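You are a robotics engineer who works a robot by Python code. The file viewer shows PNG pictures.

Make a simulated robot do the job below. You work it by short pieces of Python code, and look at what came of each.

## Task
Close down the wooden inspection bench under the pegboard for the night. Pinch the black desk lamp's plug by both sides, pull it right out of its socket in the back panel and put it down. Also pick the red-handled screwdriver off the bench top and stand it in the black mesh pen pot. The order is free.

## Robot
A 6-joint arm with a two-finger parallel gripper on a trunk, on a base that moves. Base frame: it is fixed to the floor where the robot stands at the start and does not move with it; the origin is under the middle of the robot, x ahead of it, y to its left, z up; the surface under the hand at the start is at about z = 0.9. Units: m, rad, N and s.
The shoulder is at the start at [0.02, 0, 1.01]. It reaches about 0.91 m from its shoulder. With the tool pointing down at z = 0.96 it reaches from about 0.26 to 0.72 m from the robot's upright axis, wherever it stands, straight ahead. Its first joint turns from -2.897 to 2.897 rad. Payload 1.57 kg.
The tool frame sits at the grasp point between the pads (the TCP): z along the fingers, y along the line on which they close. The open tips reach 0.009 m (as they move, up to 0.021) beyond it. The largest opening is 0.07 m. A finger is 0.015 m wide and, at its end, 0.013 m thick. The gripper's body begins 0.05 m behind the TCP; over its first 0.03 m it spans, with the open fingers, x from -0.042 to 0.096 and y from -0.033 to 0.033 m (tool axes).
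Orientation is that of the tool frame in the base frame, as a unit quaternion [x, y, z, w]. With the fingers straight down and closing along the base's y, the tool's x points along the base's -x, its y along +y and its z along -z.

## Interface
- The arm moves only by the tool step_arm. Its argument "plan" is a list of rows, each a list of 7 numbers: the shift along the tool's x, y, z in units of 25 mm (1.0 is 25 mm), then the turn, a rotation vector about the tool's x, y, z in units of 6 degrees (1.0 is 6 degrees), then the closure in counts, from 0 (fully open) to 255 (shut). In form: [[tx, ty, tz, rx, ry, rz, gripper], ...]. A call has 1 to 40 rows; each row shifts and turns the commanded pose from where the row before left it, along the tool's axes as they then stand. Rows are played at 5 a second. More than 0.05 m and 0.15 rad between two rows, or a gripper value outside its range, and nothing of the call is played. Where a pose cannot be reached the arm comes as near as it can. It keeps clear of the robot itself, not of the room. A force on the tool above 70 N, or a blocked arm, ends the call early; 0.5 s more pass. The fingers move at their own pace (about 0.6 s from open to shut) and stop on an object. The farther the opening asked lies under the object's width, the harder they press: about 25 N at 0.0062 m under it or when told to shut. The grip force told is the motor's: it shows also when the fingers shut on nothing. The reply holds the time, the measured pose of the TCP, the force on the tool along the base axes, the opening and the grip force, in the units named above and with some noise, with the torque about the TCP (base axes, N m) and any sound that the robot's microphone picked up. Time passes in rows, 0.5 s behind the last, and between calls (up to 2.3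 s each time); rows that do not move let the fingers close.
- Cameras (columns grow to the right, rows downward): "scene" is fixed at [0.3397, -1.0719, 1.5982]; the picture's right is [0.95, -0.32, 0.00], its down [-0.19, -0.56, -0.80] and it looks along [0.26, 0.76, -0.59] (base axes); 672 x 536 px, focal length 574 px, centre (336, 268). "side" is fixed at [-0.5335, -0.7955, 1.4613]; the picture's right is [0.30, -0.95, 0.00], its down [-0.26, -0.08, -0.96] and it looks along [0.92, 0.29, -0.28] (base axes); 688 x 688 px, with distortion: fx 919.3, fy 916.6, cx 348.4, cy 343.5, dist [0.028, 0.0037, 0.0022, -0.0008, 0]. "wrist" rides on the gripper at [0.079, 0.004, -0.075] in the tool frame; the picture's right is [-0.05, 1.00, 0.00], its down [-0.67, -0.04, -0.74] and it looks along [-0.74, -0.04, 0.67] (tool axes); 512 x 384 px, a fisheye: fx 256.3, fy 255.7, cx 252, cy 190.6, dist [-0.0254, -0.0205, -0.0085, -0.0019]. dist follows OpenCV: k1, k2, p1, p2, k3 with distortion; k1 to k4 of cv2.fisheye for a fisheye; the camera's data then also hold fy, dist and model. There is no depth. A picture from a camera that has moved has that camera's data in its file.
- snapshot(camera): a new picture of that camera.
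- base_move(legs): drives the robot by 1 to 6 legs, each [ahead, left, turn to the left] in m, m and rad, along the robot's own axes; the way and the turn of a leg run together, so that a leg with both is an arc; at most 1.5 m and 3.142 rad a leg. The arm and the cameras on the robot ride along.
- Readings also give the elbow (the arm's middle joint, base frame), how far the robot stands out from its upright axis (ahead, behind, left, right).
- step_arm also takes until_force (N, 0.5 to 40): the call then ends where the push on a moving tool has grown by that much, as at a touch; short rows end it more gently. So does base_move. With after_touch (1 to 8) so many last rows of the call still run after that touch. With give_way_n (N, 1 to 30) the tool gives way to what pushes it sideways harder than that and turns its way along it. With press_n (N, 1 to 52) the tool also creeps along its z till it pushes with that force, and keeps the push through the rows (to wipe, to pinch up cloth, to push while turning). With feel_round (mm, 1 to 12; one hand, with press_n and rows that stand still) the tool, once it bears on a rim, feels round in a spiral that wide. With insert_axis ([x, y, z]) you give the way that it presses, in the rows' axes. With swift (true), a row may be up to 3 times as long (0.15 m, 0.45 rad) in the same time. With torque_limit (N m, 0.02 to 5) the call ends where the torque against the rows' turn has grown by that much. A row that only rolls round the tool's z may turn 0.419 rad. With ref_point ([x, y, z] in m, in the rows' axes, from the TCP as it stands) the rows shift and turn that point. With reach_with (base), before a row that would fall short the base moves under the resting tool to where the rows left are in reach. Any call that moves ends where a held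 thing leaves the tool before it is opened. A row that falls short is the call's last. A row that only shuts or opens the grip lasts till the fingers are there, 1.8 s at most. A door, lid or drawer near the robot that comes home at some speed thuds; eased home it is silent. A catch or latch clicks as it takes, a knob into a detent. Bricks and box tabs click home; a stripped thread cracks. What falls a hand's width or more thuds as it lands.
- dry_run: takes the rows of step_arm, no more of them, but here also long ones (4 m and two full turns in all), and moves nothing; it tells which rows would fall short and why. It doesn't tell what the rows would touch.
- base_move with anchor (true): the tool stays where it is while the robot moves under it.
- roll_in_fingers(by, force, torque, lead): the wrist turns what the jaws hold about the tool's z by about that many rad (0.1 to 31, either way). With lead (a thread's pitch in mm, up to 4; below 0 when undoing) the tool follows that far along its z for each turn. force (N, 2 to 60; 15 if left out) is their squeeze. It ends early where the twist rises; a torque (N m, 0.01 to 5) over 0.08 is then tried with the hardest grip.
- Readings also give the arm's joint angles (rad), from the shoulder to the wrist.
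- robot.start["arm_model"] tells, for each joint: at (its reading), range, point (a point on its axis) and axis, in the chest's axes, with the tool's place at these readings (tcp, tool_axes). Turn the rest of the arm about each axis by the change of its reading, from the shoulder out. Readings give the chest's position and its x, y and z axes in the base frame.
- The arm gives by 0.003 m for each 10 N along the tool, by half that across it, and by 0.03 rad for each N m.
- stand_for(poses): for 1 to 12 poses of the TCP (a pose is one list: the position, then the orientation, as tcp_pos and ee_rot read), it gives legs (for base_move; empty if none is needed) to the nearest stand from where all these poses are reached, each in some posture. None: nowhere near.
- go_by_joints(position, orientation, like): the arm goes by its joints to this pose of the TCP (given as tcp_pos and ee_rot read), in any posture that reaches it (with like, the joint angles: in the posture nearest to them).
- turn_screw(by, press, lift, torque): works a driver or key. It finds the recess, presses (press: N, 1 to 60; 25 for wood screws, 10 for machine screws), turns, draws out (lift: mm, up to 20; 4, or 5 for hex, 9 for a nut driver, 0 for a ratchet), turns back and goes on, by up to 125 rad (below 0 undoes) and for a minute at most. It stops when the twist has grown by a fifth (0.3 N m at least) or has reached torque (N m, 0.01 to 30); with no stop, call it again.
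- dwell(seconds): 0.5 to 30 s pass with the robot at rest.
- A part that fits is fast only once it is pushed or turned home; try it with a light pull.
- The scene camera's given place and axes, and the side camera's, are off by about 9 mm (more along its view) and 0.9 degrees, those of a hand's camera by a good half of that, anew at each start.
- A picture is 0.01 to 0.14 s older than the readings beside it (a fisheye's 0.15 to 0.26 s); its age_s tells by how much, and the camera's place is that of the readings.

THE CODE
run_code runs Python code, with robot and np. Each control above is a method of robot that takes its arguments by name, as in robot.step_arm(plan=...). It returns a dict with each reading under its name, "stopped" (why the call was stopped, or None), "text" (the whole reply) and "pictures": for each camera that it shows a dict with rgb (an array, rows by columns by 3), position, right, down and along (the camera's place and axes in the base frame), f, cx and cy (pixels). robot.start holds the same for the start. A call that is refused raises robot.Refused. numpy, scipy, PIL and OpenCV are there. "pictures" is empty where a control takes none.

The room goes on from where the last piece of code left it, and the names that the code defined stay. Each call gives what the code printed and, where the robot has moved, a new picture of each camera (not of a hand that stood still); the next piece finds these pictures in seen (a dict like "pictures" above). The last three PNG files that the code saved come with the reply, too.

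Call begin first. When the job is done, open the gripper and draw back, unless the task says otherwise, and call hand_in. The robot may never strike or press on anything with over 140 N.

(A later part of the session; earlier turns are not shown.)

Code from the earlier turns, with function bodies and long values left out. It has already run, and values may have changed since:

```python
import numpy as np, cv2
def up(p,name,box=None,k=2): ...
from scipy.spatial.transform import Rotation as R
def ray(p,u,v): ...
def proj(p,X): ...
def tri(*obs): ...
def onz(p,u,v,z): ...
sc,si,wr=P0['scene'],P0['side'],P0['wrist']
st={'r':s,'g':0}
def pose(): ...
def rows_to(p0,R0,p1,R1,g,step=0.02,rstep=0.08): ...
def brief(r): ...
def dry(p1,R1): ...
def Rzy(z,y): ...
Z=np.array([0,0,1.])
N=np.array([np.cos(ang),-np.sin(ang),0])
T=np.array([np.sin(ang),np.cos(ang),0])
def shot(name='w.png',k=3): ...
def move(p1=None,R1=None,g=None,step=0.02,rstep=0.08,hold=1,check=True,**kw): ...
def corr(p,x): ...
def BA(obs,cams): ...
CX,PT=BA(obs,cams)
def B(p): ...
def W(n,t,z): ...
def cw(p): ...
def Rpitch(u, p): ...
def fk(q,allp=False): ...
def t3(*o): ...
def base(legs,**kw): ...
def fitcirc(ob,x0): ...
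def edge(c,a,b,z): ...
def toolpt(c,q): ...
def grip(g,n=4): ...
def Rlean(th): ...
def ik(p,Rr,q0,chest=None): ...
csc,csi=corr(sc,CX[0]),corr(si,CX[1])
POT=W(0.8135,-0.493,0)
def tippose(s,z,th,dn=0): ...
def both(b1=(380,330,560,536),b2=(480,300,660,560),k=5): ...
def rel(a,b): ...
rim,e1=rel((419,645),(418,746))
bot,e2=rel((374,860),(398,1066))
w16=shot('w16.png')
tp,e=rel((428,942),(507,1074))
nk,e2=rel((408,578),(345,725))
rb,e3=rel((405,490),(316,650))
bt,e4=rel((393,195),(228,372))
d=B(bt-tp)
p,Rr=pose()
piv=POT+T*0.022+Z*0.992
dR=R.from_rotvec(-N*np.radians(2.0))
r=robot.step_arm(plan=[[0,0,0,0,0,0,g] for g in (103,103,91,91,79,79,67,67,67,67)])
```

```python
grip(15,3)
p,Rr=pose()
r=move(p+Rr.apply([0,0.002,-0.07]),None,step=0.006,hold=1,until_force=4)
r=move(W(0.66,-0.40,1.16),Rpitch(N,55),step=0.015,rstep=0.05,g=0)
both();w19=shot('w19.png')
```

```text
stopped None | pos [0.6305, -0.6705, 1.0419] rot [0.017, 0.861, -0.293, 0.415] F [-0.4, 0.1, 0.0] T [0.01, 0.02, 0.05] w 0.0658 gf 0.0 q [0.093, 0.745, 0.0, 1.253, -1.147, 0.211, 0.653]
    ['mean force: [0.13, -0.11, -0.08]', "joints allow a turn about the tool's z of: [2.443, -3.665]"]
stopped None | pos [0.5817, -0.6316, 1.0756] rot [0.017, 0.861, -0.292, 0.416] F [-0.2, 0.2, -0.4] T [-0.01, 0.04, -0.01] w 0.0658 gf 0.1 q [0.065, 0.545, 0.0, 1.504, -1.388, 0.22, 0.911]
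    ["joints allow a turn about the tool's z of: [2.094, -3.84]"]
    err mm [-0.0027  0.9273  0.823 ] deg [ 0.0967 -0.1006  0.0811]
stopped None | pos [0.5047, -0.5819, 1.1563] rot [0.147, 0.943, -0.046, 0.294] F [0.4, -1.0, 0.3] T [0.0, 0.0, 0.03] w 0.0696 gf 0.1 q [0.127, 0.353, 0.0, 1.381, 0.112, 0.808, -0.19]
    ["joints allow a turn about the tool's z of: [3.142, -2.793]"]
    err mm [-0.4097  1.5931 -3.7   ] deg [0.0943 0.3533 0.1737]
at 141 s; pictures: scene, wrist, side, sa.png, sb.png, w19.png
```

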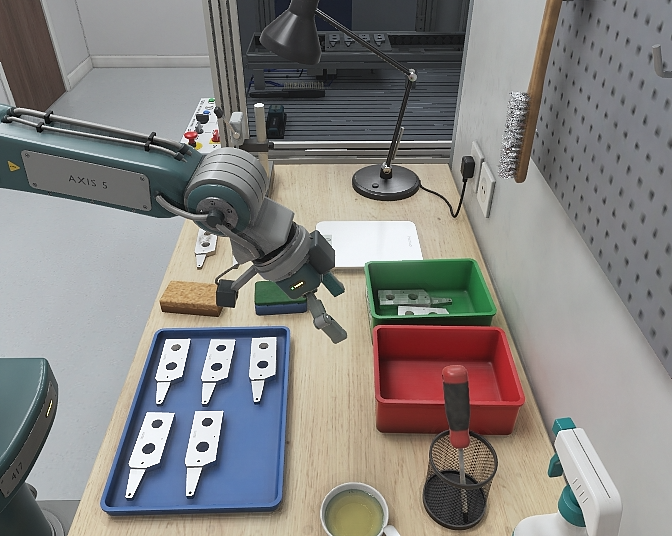

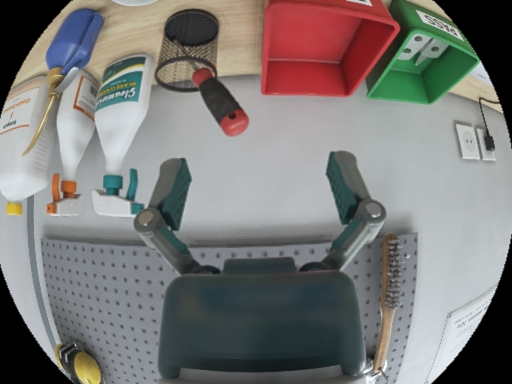

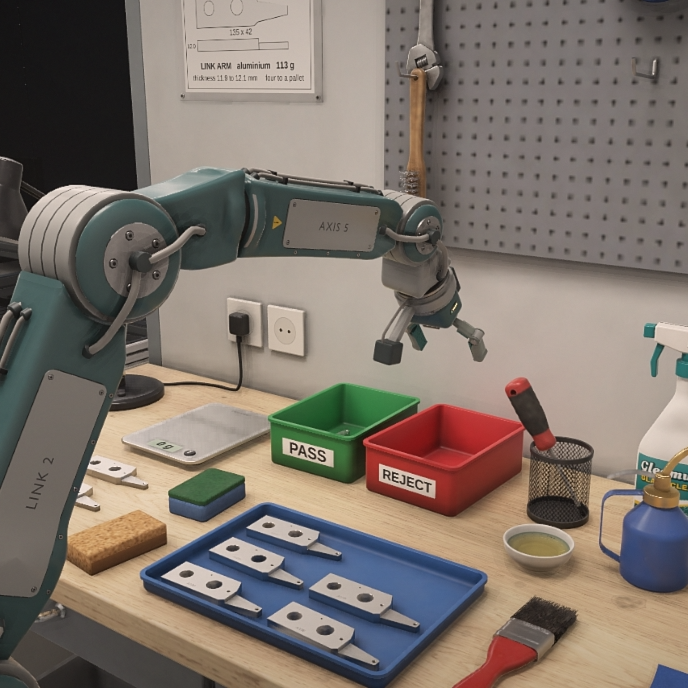

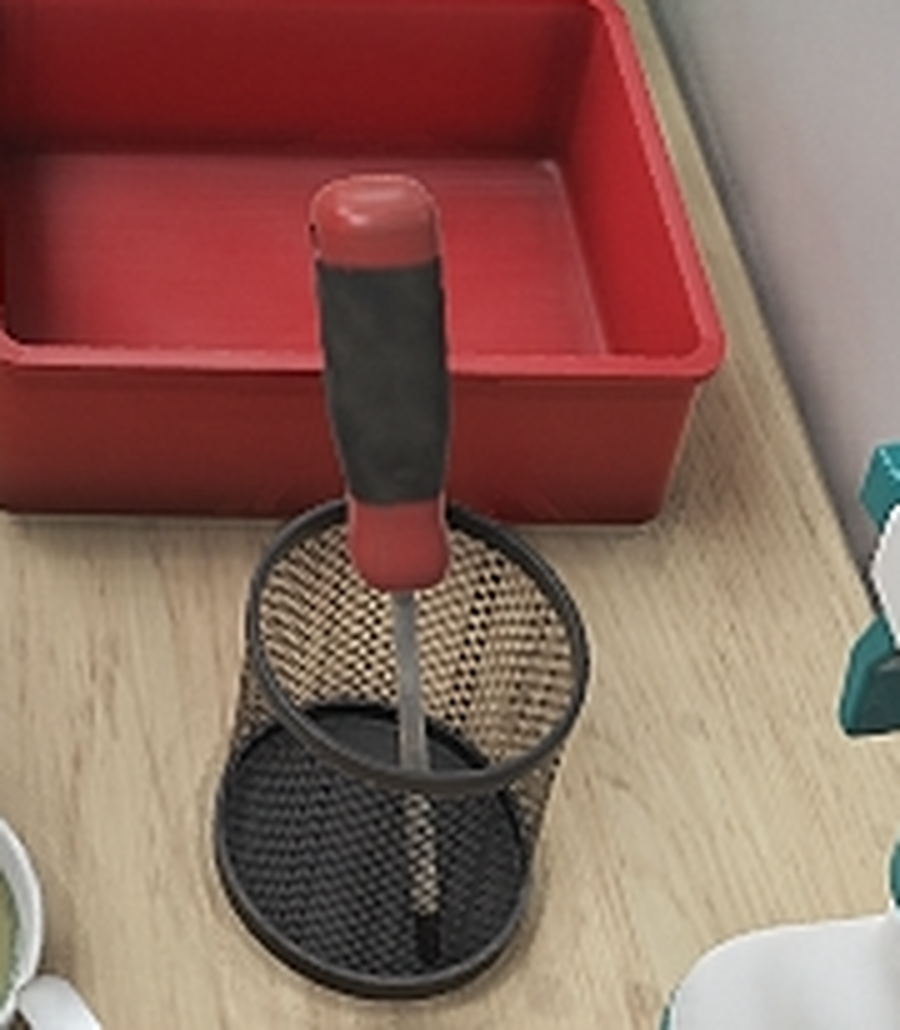

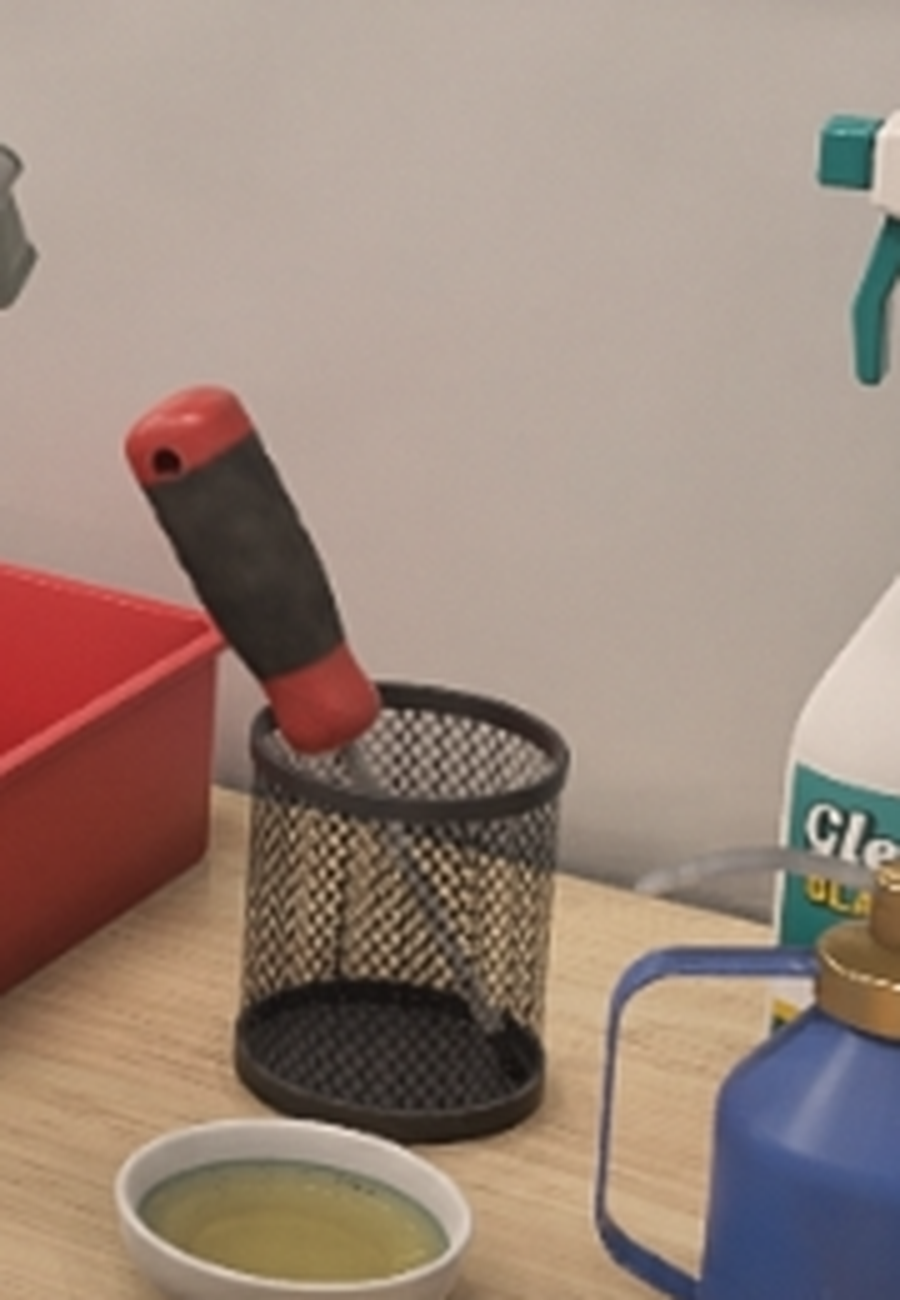

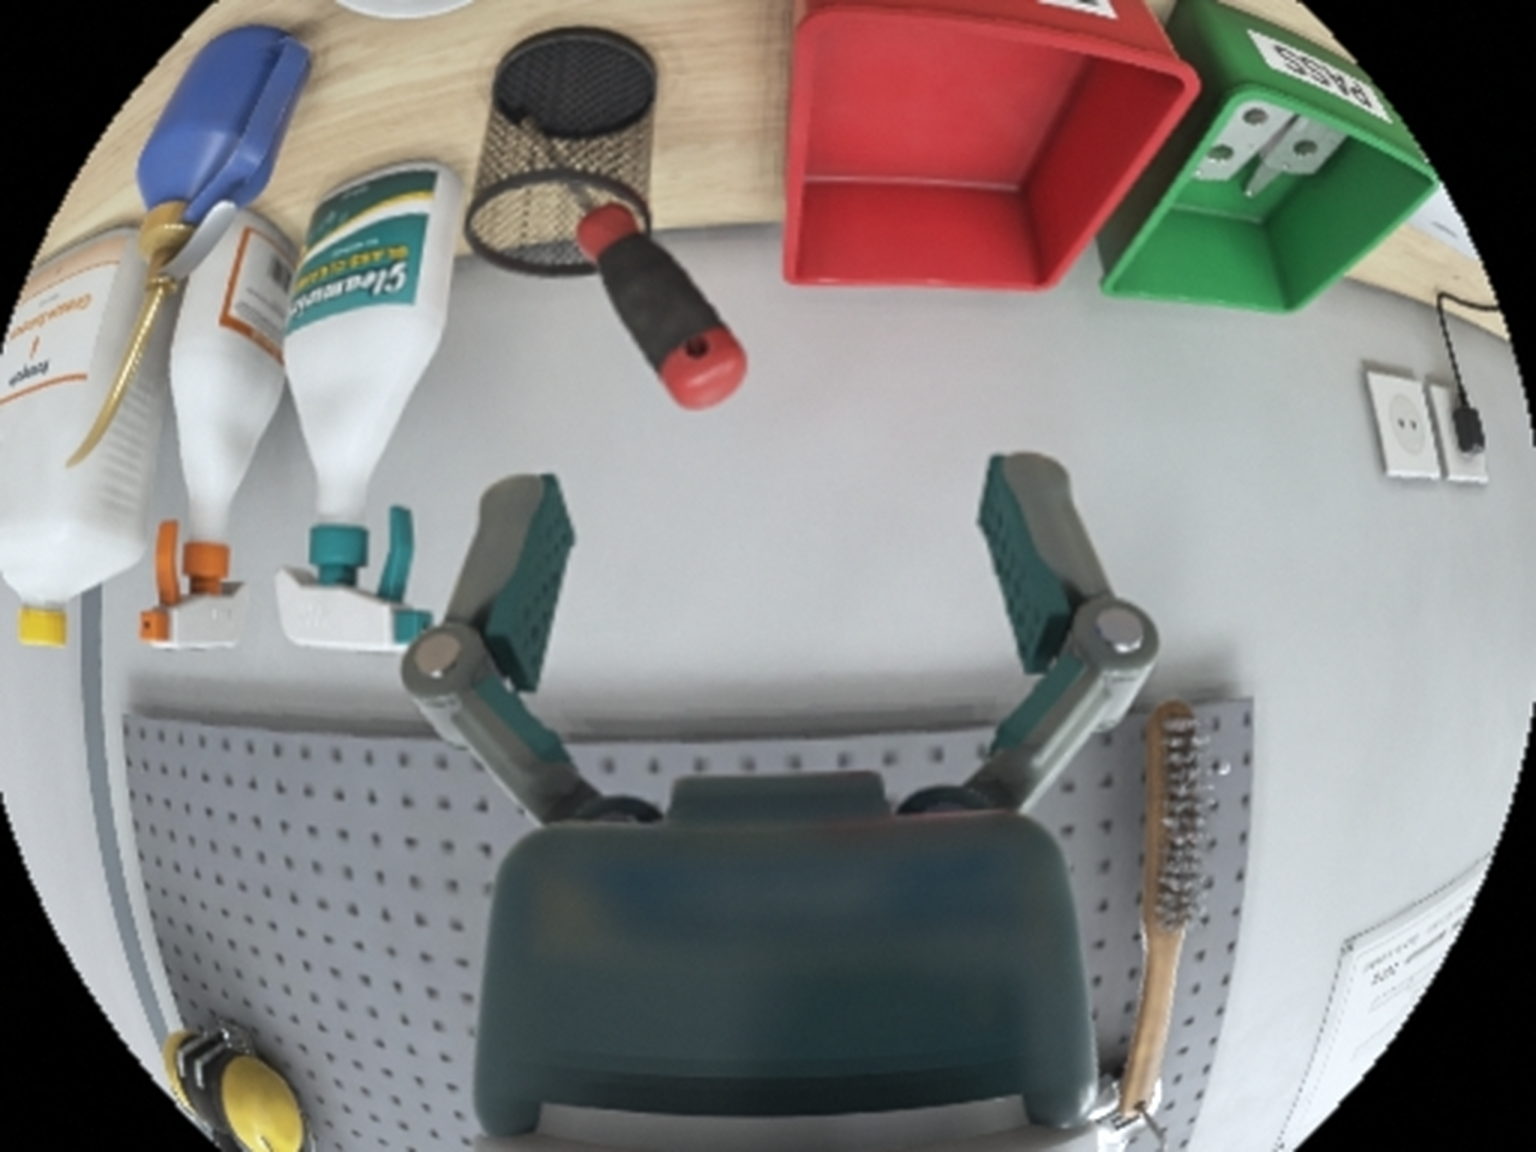

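```python
r=move(W(0.50,-0.36,1.15),Rpitch(N,70),step=0.02)
r=base([[0,0.21,0.005],[0,0.21,0]])
w20=shot('w20.png')
```

```text
stopped None | pos [0.3628, -0.4978, 1.1506] rot [0.156, 0.972, -0.026, 0.175] F [0.0, 0.5, 0.5] T [0.01, 0.01, 0.0] w 0.0696 gf 0.1 q [0.075, 0.01, 0.0, 1.78, 0.038, 0.997, -0.093]
    ["joints allow a turn about the tool's z of: [2.967, -2.793]"]
    err mm [-2.3488 -1.5477  0.6   ] deg [ 0.1046 -0.4288 -0.2947]
stopped None | pos [0.4952, -0.094, 1.1505] rot [0.15, 0.973, -0.025, 0.174] F [-0.3, 0.8, -0.9] T [-0.03, 0.0, -0.02] w 0.0696 gf 0.1 q [0.075, 0.012, 0.0, 1.778, 0.038, 0.998, -0.093]
base [0.0436, 0.0792, -0.312] [0.0171 0.0888 0.    ] -17.876283208081684
at 147 s; pictures: scene, wrist, side, w20.png
```

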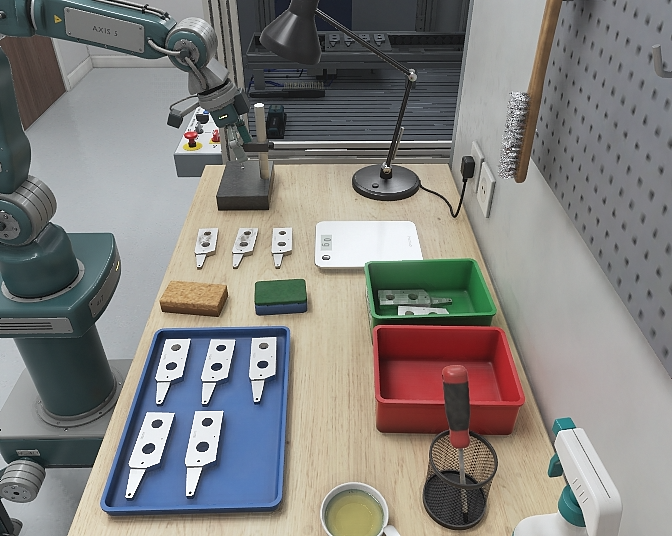

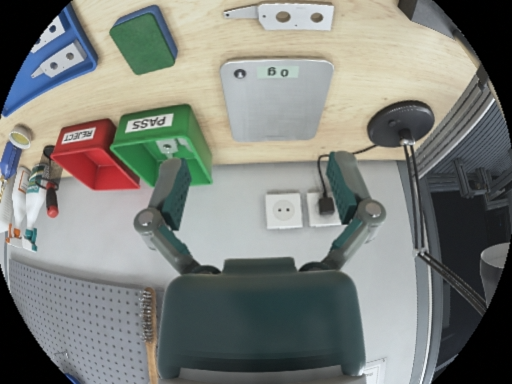

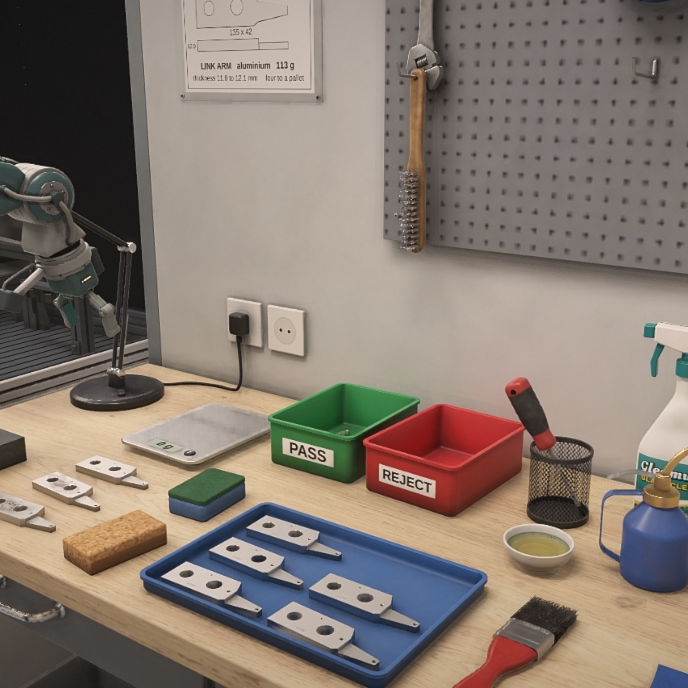

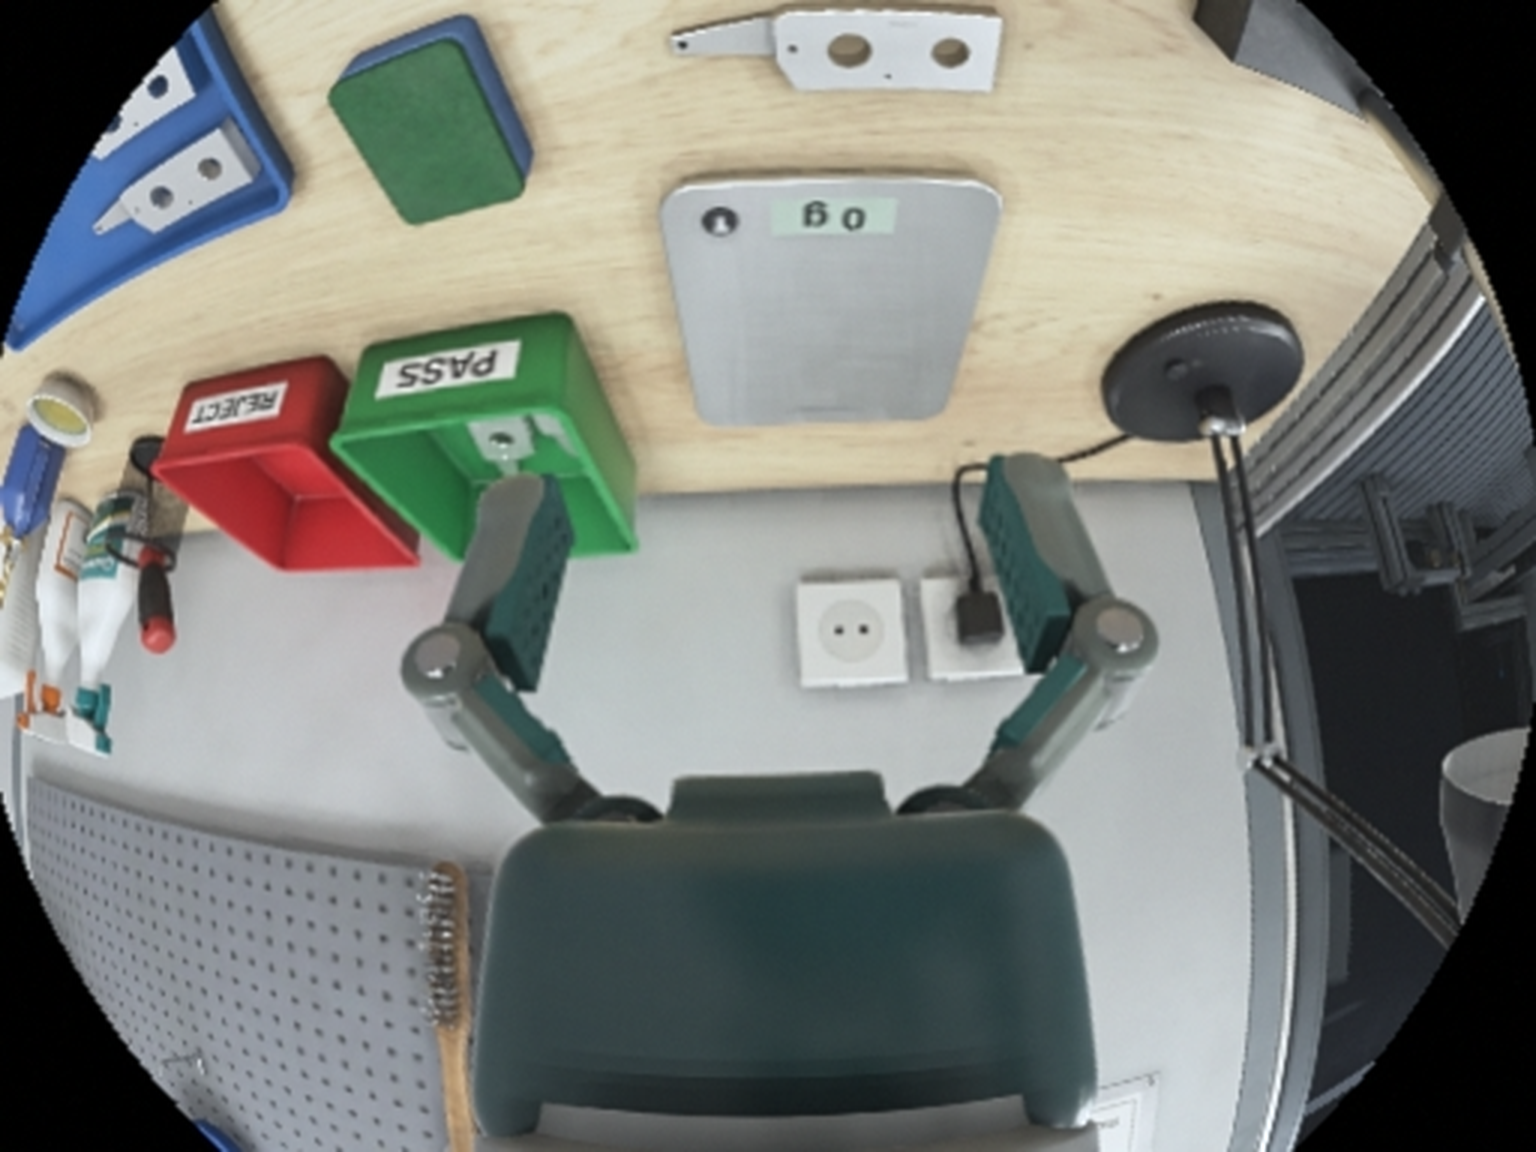

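```python
c20=cw(w20)
for k,v in {'L1':(950,52),'L2':(849,49),'btn':(719,220),'A1':(210,168),'A2':(162,197)}.items(): print(k,B(onz(c20,v[0]/3,v[1]/3,PT[k][2]))-B(PT[k]))
r=base([[0.045,0,0]],until_force=10)
print(r['text'])
q=r['joint angles']
for pd in (10,15,20,25):
    q=r['joint angles']
    for n in (0.85,0.90,0.95):
        q,e=ik(W(n,0.205,1.026),Rpitch(N,pd),[0.0,1,0,0.9,0.5,0.3,-0.5]);print(pd,n,q,round(e,4))
```

```text
L1 [0.0002 0.0002 0.    ]
L2 [-0.0005  0.0009  0.    ]
btn [0.0002 0.0004 0.    ]
A1 [0.0014 0.0007 0.    ]
A2 [0.0022 0.0012 0.    ]
stopped None | pos [0.5358, -0.1102, 1.1499] rot [0.15, 0.973, -0.024, 0.174] F [0.6, 0.6, 0.9] T [0.0, 0.01, -0.03] w 0.0696 gf 0.2 q [0.077, 0.012, 0.0, 1.777, 0.038, 0.998, -0.094]
base [0.0821, 0.0667, -0.305] [0.0576 0.0887 0.    ] -17.47521275149011
time_s: 148.9
tcp_pos: [0.5358, -0.1102, 1.1499]
ee_rot: [0.15, 0.973, -0.024, 0.174]
force: [0.6, 0.6, 0.9]
torque: [0.0, 0.01, -0.03]
width: 0.0696
gripper_force: 0.2
joint angles: [0.077, 0.012, 0.0, 1.777, 0.038, 0.998, -0.094]
elbow: [0.1427, 0.0433, 1.3716]
robot x, y, heading: [0.0821, 0.0667, -0.305]
stands out: [0.504, 0.368, 0.325, 0.325]
chest position: [0.083, 0.0652, 1.0084]
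chest axes: [[0.9521, -0.3057, -0.0009], [0.3057, 0.9521, -0.0006], [0.001, 0.0003, 1.0]]
10 0.85 [-0.1964  0.7854  0.      1.4128  0.4265 -0.4875 -0.3461] 0.0
10 0.9 [-0.1811  0.9233  0.      1.1474  0.5207 -0.368  -0.4584] 0.0
10 0.95 [-0.168   1.1123  0.      0.7778  0.8705 -0.2192 -0.828 ] 0.0
15 0.85 [-0.1952  0.7713  0.      1.3877  0.5463 -0.372  -0.463 ] 0.0
15 0.9 [-0.1801  0.9142  0.      1.1164  0.7431 -0.2609 -0.6776] 0.0
15 0.95 [-0.1671  1.1145  0.      0.7274  1.534  -0.163  -1.4886] 0.0
20 0.85 [-0.1936  0.7633  0.      1.3533  0.7735 -0.2637 -0.6875] 0.0
20 0.9 [-0.1787  0.9123  0.      1.0733  1.2294 -0.1797 -1.1611] 0.0
20 0.95 [-0.166   1.131   0.      0.6506 -0.84    0.2119  0.8873] 0.0
25 0.85 [-0.1915  0.7617  0.      1.3095  1.2578 -0.1837 -1.1695] 0.0
25 0.9 [-0.1769  0.9186  0.      1.0168  2.0149 -0.179  -1.9443] 0.0
25 0.95 [-0.1644  1.17    0.      0.531  -0.459   0.3445  0.5069] 0.0
at 149 s; pictures: scene, wrist, side
```

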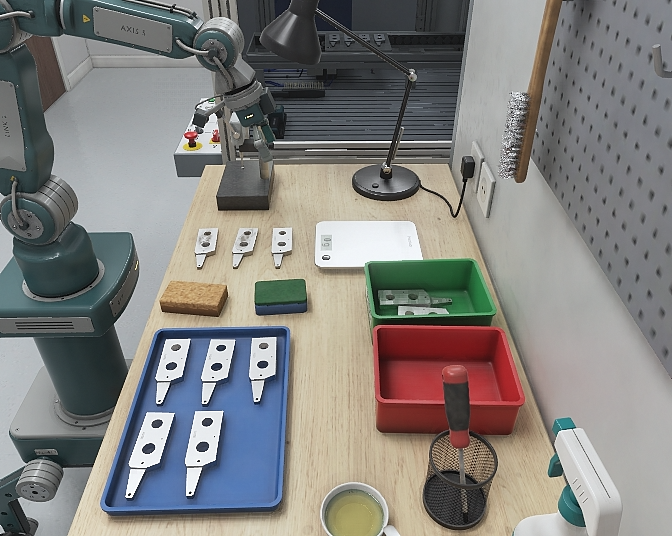

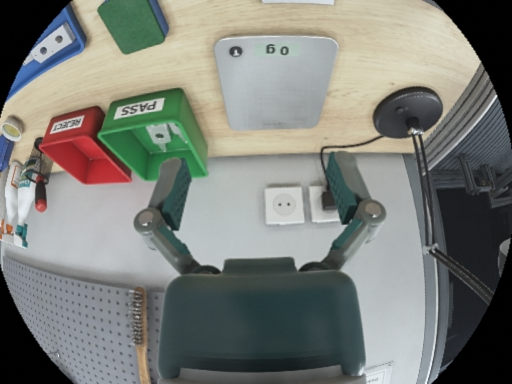

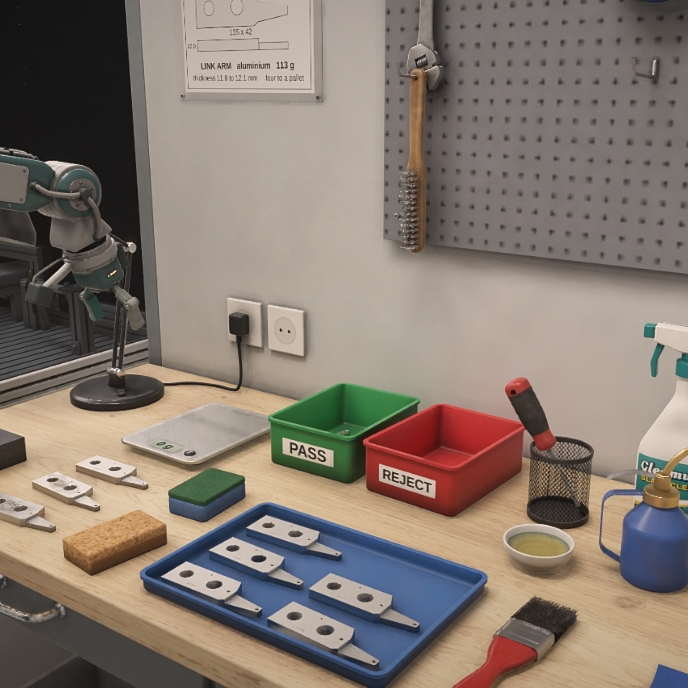

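```python
r=move(W(0.70,0.10,1.08),Rpitch(N,55))
r=move(W(0.83,0.13,1.05),Rpitch(N,45),step=0.015)
w21=shot('w21.png')
r=move(W(0.86,0.20,1.04),Rpitch(N,38),step=0.01,until_force=6)
w22=shot('w22.png')
```

```text
stopped None | pos [0.6976, -0.12, 1.0801] rot [0.15, 0.942, -0.048, 0.297] F [0.0, -0.4, -0.4] T [-0.04, 0.01, -0.01] w 0.0696 gf 0.1 q [-0.021, 0.361, 0.0, 1.585, -0.03, 0.581, 0.047]
    ["joints allow a turn about the tool's z of: [2.967, -2.967]"]
    err mm [ 0.7483 -0.0098  0.1   ] deg [-0.0759  0.0132 -0.2192]
stopped None | pos [0.8298, -0.1335, 1.0513] rot [0.143, 0.912, -0.057, 0.38] F [0.2, -0.7, 1.1] T [-0.01, 0.0, 0.03] w 0.0696 gf 0.0 q [-0.061, 0.703, 0.0, 1.178, -0.087, 0.471, 0.124]
    ["joints allow a turn about the tool's z of: [2.793, -3.142]"]
    err mm [ 0.0203 -2.1013  1.3   ] deg [ 0.1966 -0.2708  0.1893]
stopped None | pos [0.8812, -0.0723, 1.0393] rot [0.137, 0.89, -0.07, 0.429] F [-0.2, 0.8, 0.3] T [-0.04, 0.01, -0.01] w 0.0696 gf 0.1 q [-0.176, 0.806, 0.0, 1.077, -0.382, 0.391, 0.461]
    ["joints allow a turn about the tool's z of: [2.443, -3.491]"]
    err mm [ 1.3575  1.7078 -0.7   ] deg [-0.2422  0.5681  0.2012]
at 158 s; pictures: scene, wrist, side, w21.png, w22.png
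```

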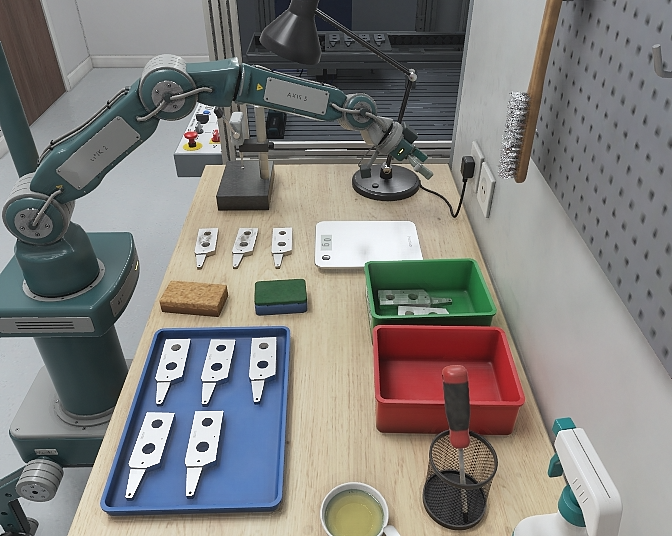

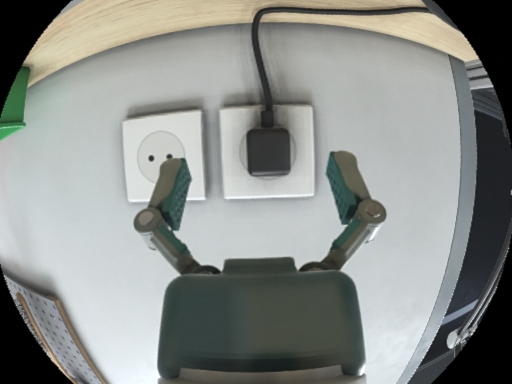

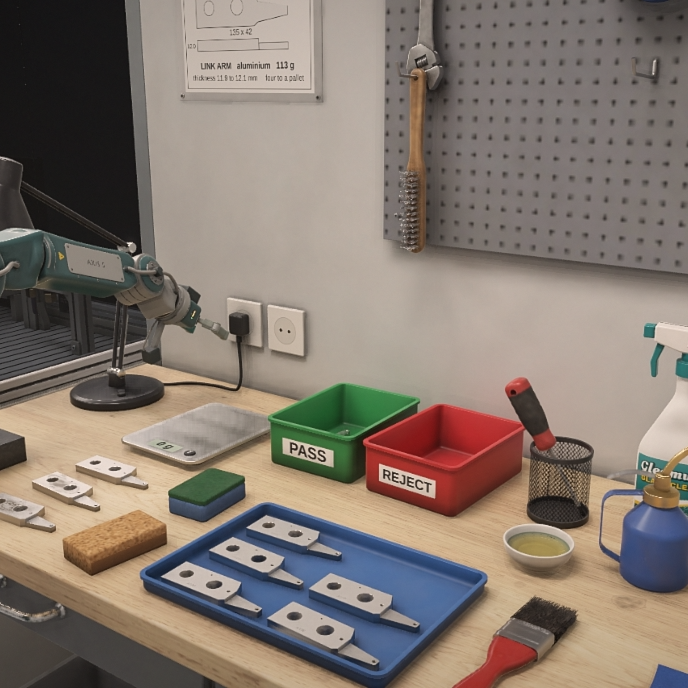

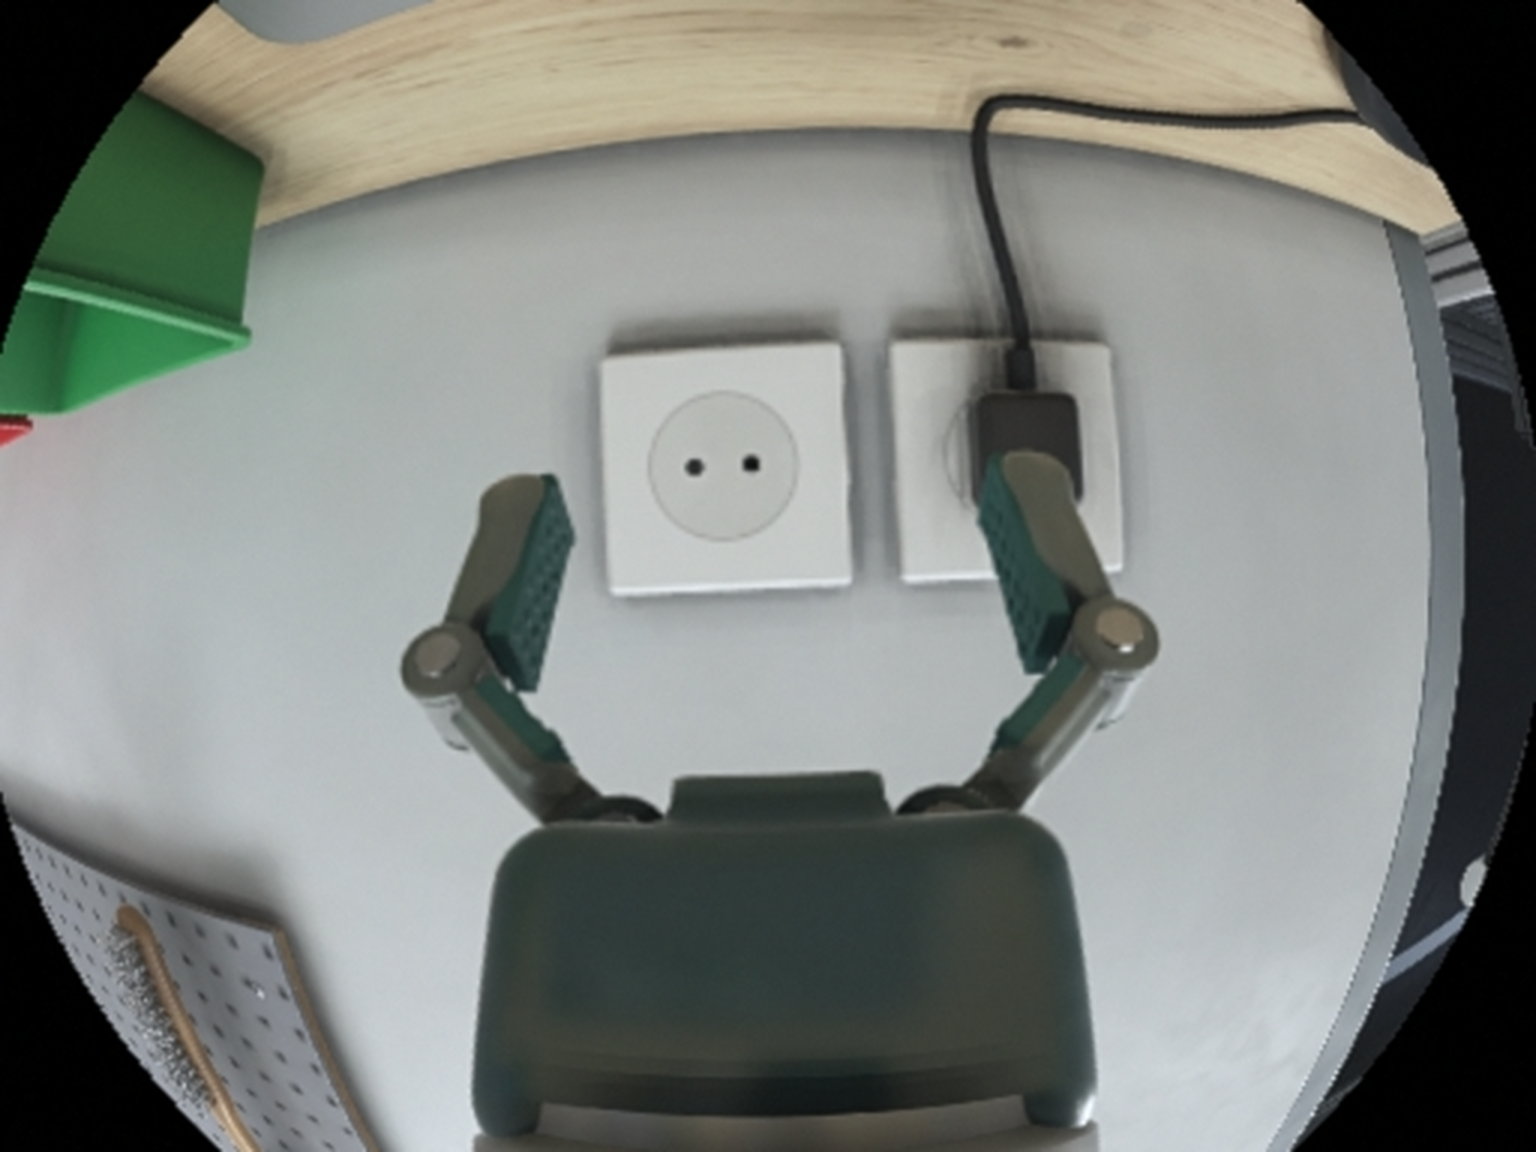

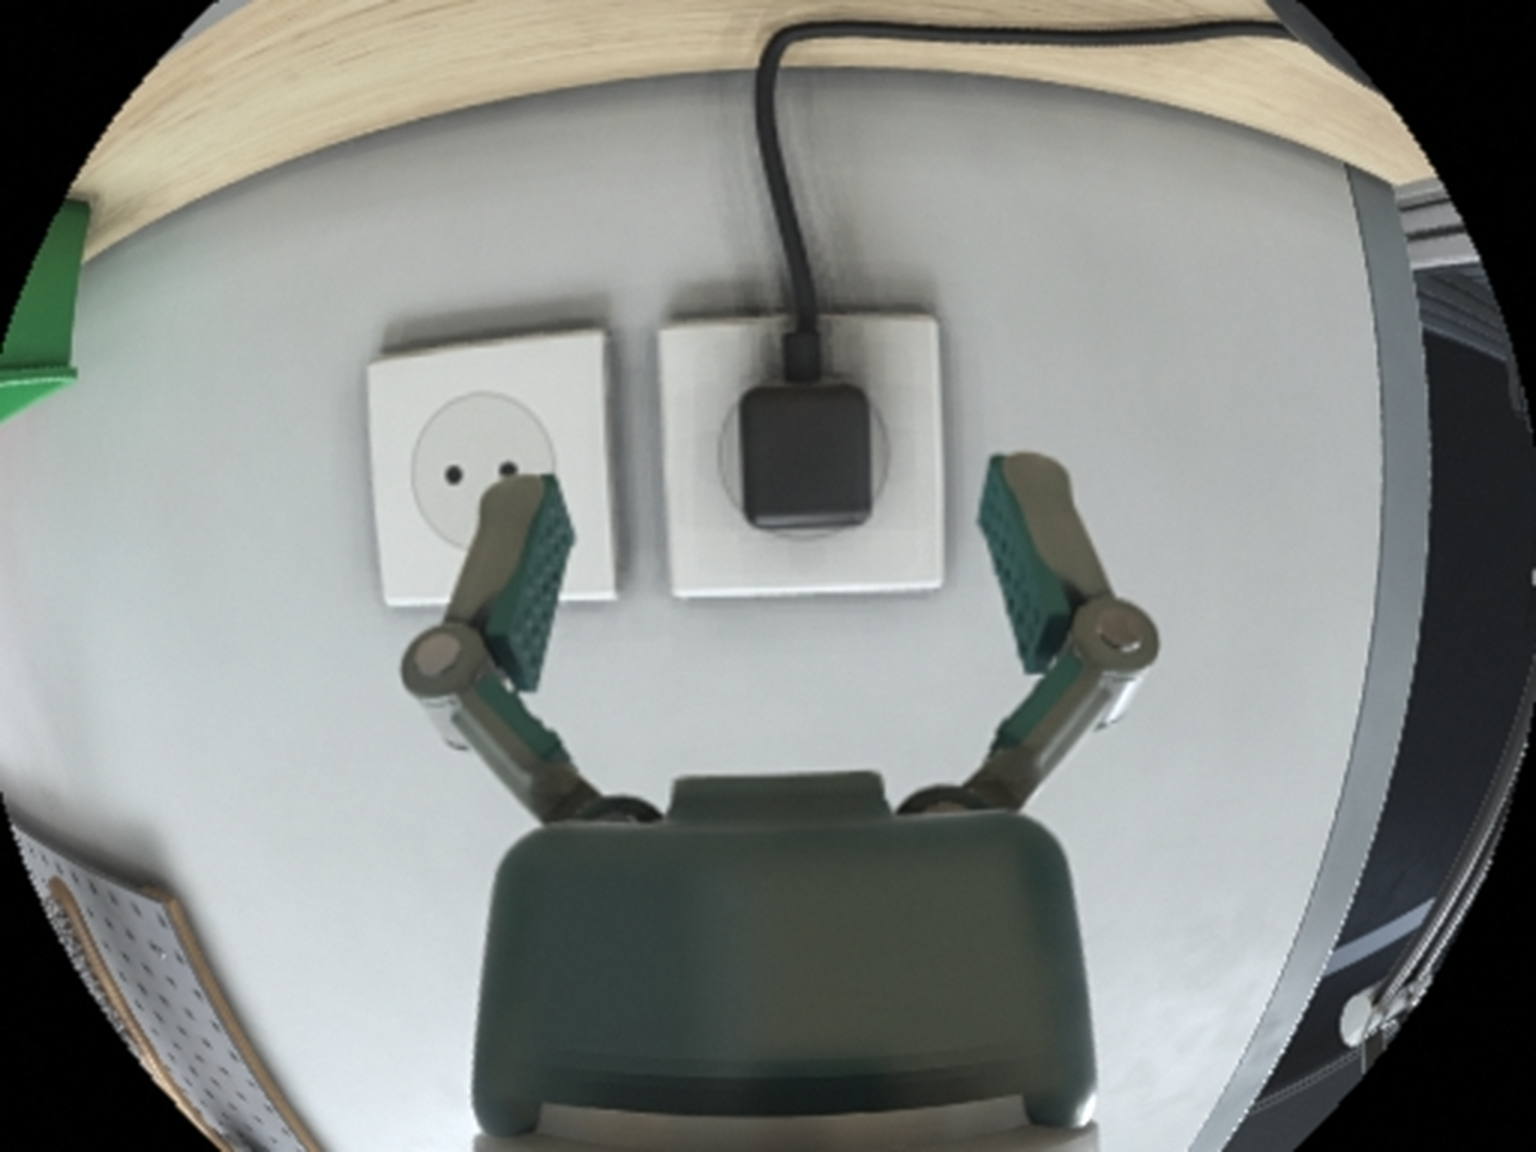

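```python
c21,c22=cw(w21),cw(w22)
for nm,o in {
'hole1':[(c21,695,467),(c22,454,474)],
'hole2':[(c21,751,464),(c22,508,470)],
'p2 bl':[(c21,601,360),(c22,367,366)],
'p2 br':[(c21,840,343),(c22,603,332)],
'p2 tl':[(c21,610,592),(c22,386,602)],
'p2 tr':[(c21,850,580),(c22,615,596)],
'p1 bl':[(c21,891,343),(c22,660,328)],
'p1 br':[(c21,1109,347),(c22,937,318)],
'p1 tl':[(c21,902,578),(c22,673,593)],
'p1 tr':[(c21,1122,568),(c22,943,583)],
'plug br':[(c21,1076,396),(c22,866,388)],
'plug bl':[(c21,982,397),(c22,743,392)],
'relief end':[(c21,1018,349),(c22,801,335)],
'cord bend':[(c21,992,106),(c22,782,38)],
'cord lamp':[(c21,1355,117),(c22,1283,30)],
}.items(): print(nm,*t3(*o)[1:])
def onn(c,u,v,n):
    o,d=ray(c,u/3,v/3);return B(o+d*(n-o@N)/(d@N))
for n in (0.94,0.945,0.95):
    print(n,[onn(c22,u,v,n) for u,v in [(741,455),(871,450),(803,385),(808,517)]])
up(w22,'z.png',(220,95,320,205),10)
up(sc,'z2.png',(440,130,510,230),10);up(si,'z3.png',(210,285,320,400),10)
```

```text
hole1 [0.9725 0.0971 1.0278] [0.0012 0.0012]
hole2 [0.9726 0.1163 1.0279] [0.0012 0.0012]
p2 bl [0.9716 0.0657 0.9878] [0.0008 0.0008]
p2 br [0.9737 0.1493 0.987 ] [0.0009 0.0009]
p2 tl [0.9742 0.0643 1.0695] [0.0012 0.0012]
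p2 tr [0.9737 0.1481 1.0695] [0.0008 0.0008]
p1 bl [0.9738 0.1672 0.9874] [0.001 0.001]
p1 br [0.9777 0.2522 0.9871] [0.0012 0.0012]
p1 tl [0.9758 0.1664 1.0698] [0.001 0.001]
p1 tr [0.9788 0.2519 1.0706] [0.001 0.001]
plug br [0.9532 0.2262 1.0102] [0.0011 0.0011]
plug bl [0.9527 0.1926 1.0103] [0.0014 0.0014]
relief end [0.9598 0.2091 0.9934] [0.0005 0.0005]
cord bend [0.9458 0.2086 0.9035] [0.0012 0.0012]
cord lamp [0.8882 0.346  0.9046] [0.001 0.001]
0.94 [array([0.94  , 0.1916, 1.026 ]), array([0.94  , 0.2251, 1.026 ]), array([0.94  , 0.2083, 1.0086]), array([0.94  , 0.2082, 1.0428])]
0.945 [array([0.945 , 0.1913, 1.0261]), array([0.945 , 0.2257, 1.0261]), array([0.945 , 0.2085, 1.0083]), array([0.945 , 0.2083, 1.0434])]
0.95 [array([0.95  , 0.191 , 1.0263]), array([0.95  , 0.2262, 1.0263]), array([0.95  , 0.2086, 1.008 ]), array([0.95  , 0.2084, 1.0439])]
at 158 s; pictures: z.png, z2.png, z3.png
```

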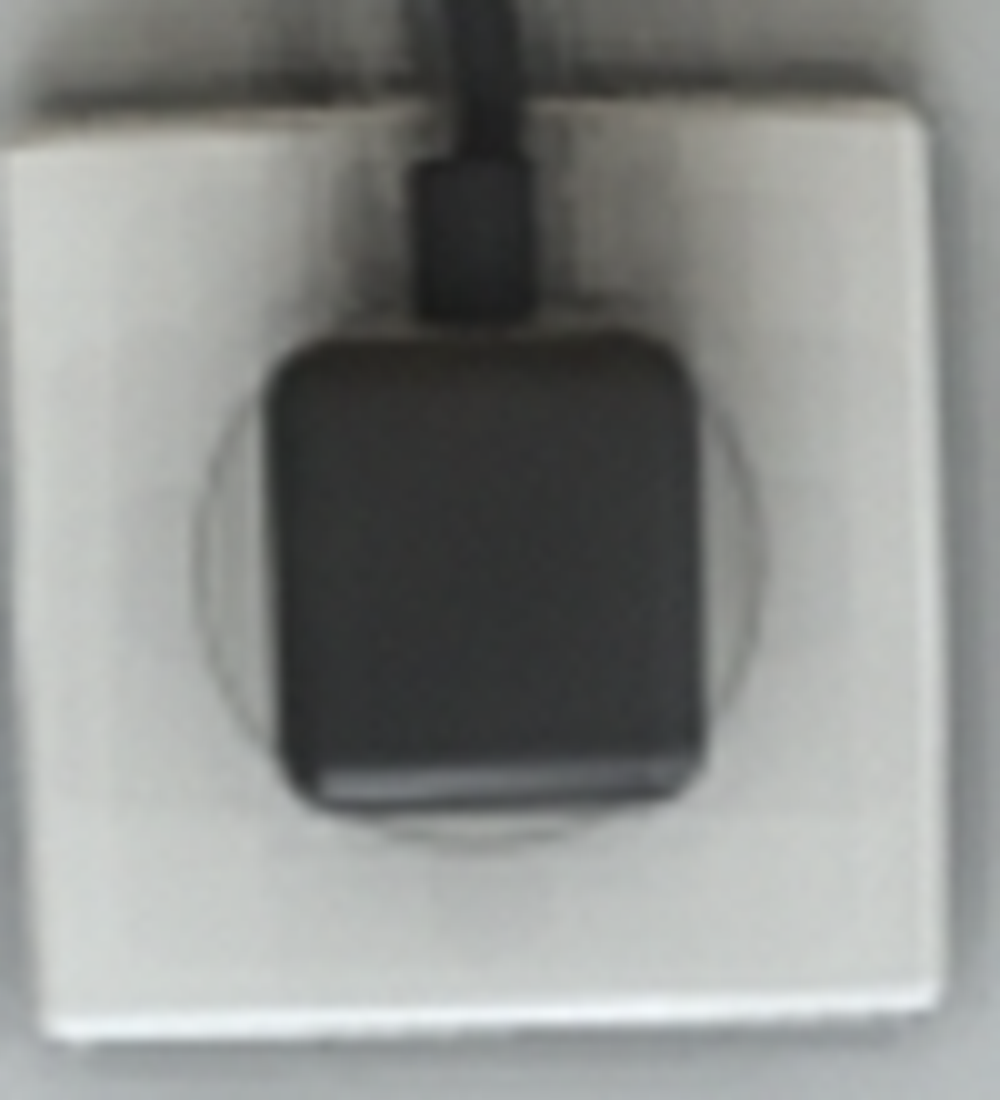

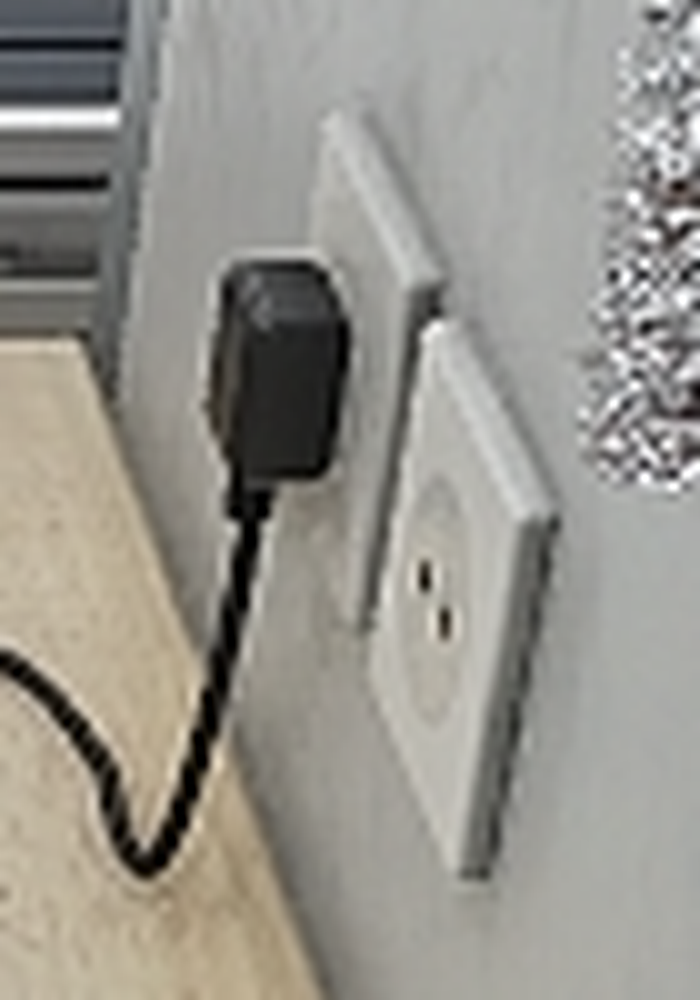

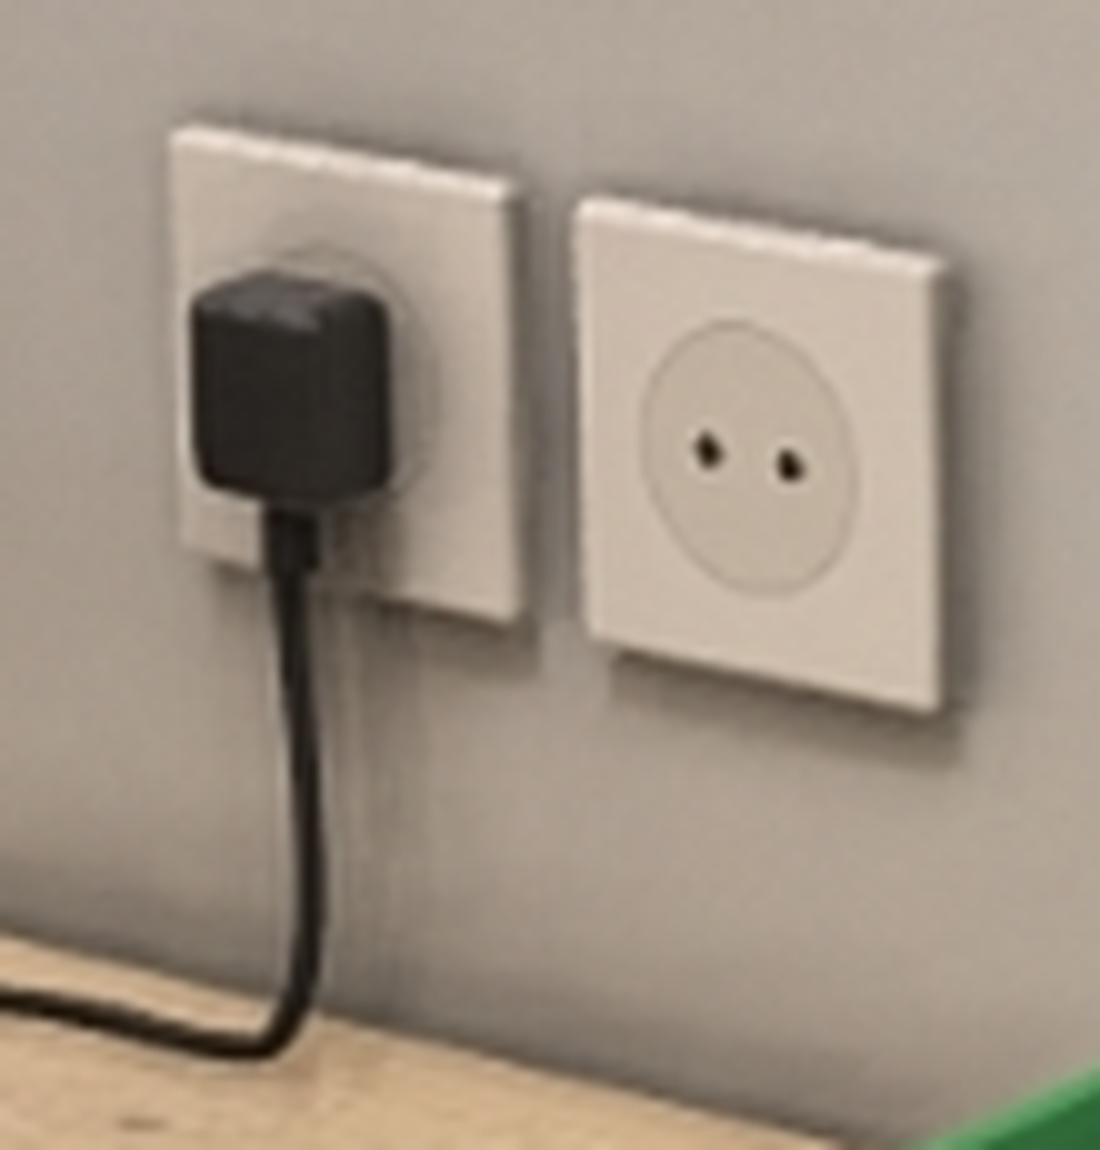

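```python
pp=np.array([B(onz(c22,u/3,v/3,0.898)) for u,v in [(85,262),(300,156),(500,98),(850,67),(1100,96),(1340,160)]]);print(pp,np.polyfit(pp[:,1],pp[:,0],1))
pp=np.array([B(onz(c21,u/3,v/3,0.898)) for u,v in [(258,229),(500,157),(800,127),(1100,143),(1380,217)]]);print(pp,np.polyfit(pp[:,1],pp[:,0],1))
Nw=R.from_rotvec(-Z*np.radians(0.5)).apply(N)
PG=W(0.951,0.2085,1.031);Rp=Rpitch(Nw,24)
r=move(PG-Nw*0.03,Rp,g=55,step=0.006,rstep=0.02,hold=3,until_force=5)
w23=shot('w23.png')
both((400,120,520,230),(170,270,320,400),8);
```

```text
[[ 0.9682 -0.1214  0.898 ]
 [ 0.9709  0.0303  0.898 ]
 [ 0.9708  0.1148  0.898 ]
 [ 0.9747  0.2306  0.898 ]
 [ 0.9815  0.3216  0.898 ]
 [ 0.9793  0.4451  0.898 ]] [0.0235 0.9702]
[[ 0.9744 -0.1027  0.898 ]
 [ 0.9719  0.0247  0.898 ]
 [ 0.9768  0.1416  0.898 ]
 [ 0.9789  0.2652  0.898 ]
 [ 0.9835  0.4486  0.898 ]] [0.0188 0.9742]
stopped None | pos [0.9403, -0.0856, 1.0316] rot [0.137, 0.826, -0.088, 0.539] F [-1.7, -0.1, -0.3] T [0.0, 0.01, -0.01] w 0.0548 gf 0.1 q [-0.178, 0.986, 0.0, 0.876, -0.948, 0.216, 1.018]
    ['mean force: [0.03, -0.11, 0.18]', "joints allow a turn about the tool's z of: [1.92, -4.014]"]
    err mm [-0.2839 -1.1808  0.6   ] deg [ 0.0521 -0.2606 -0.3485]
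at 162 s; pictures: scene, wrist, side, w23.png, sa.png, sb.png
```

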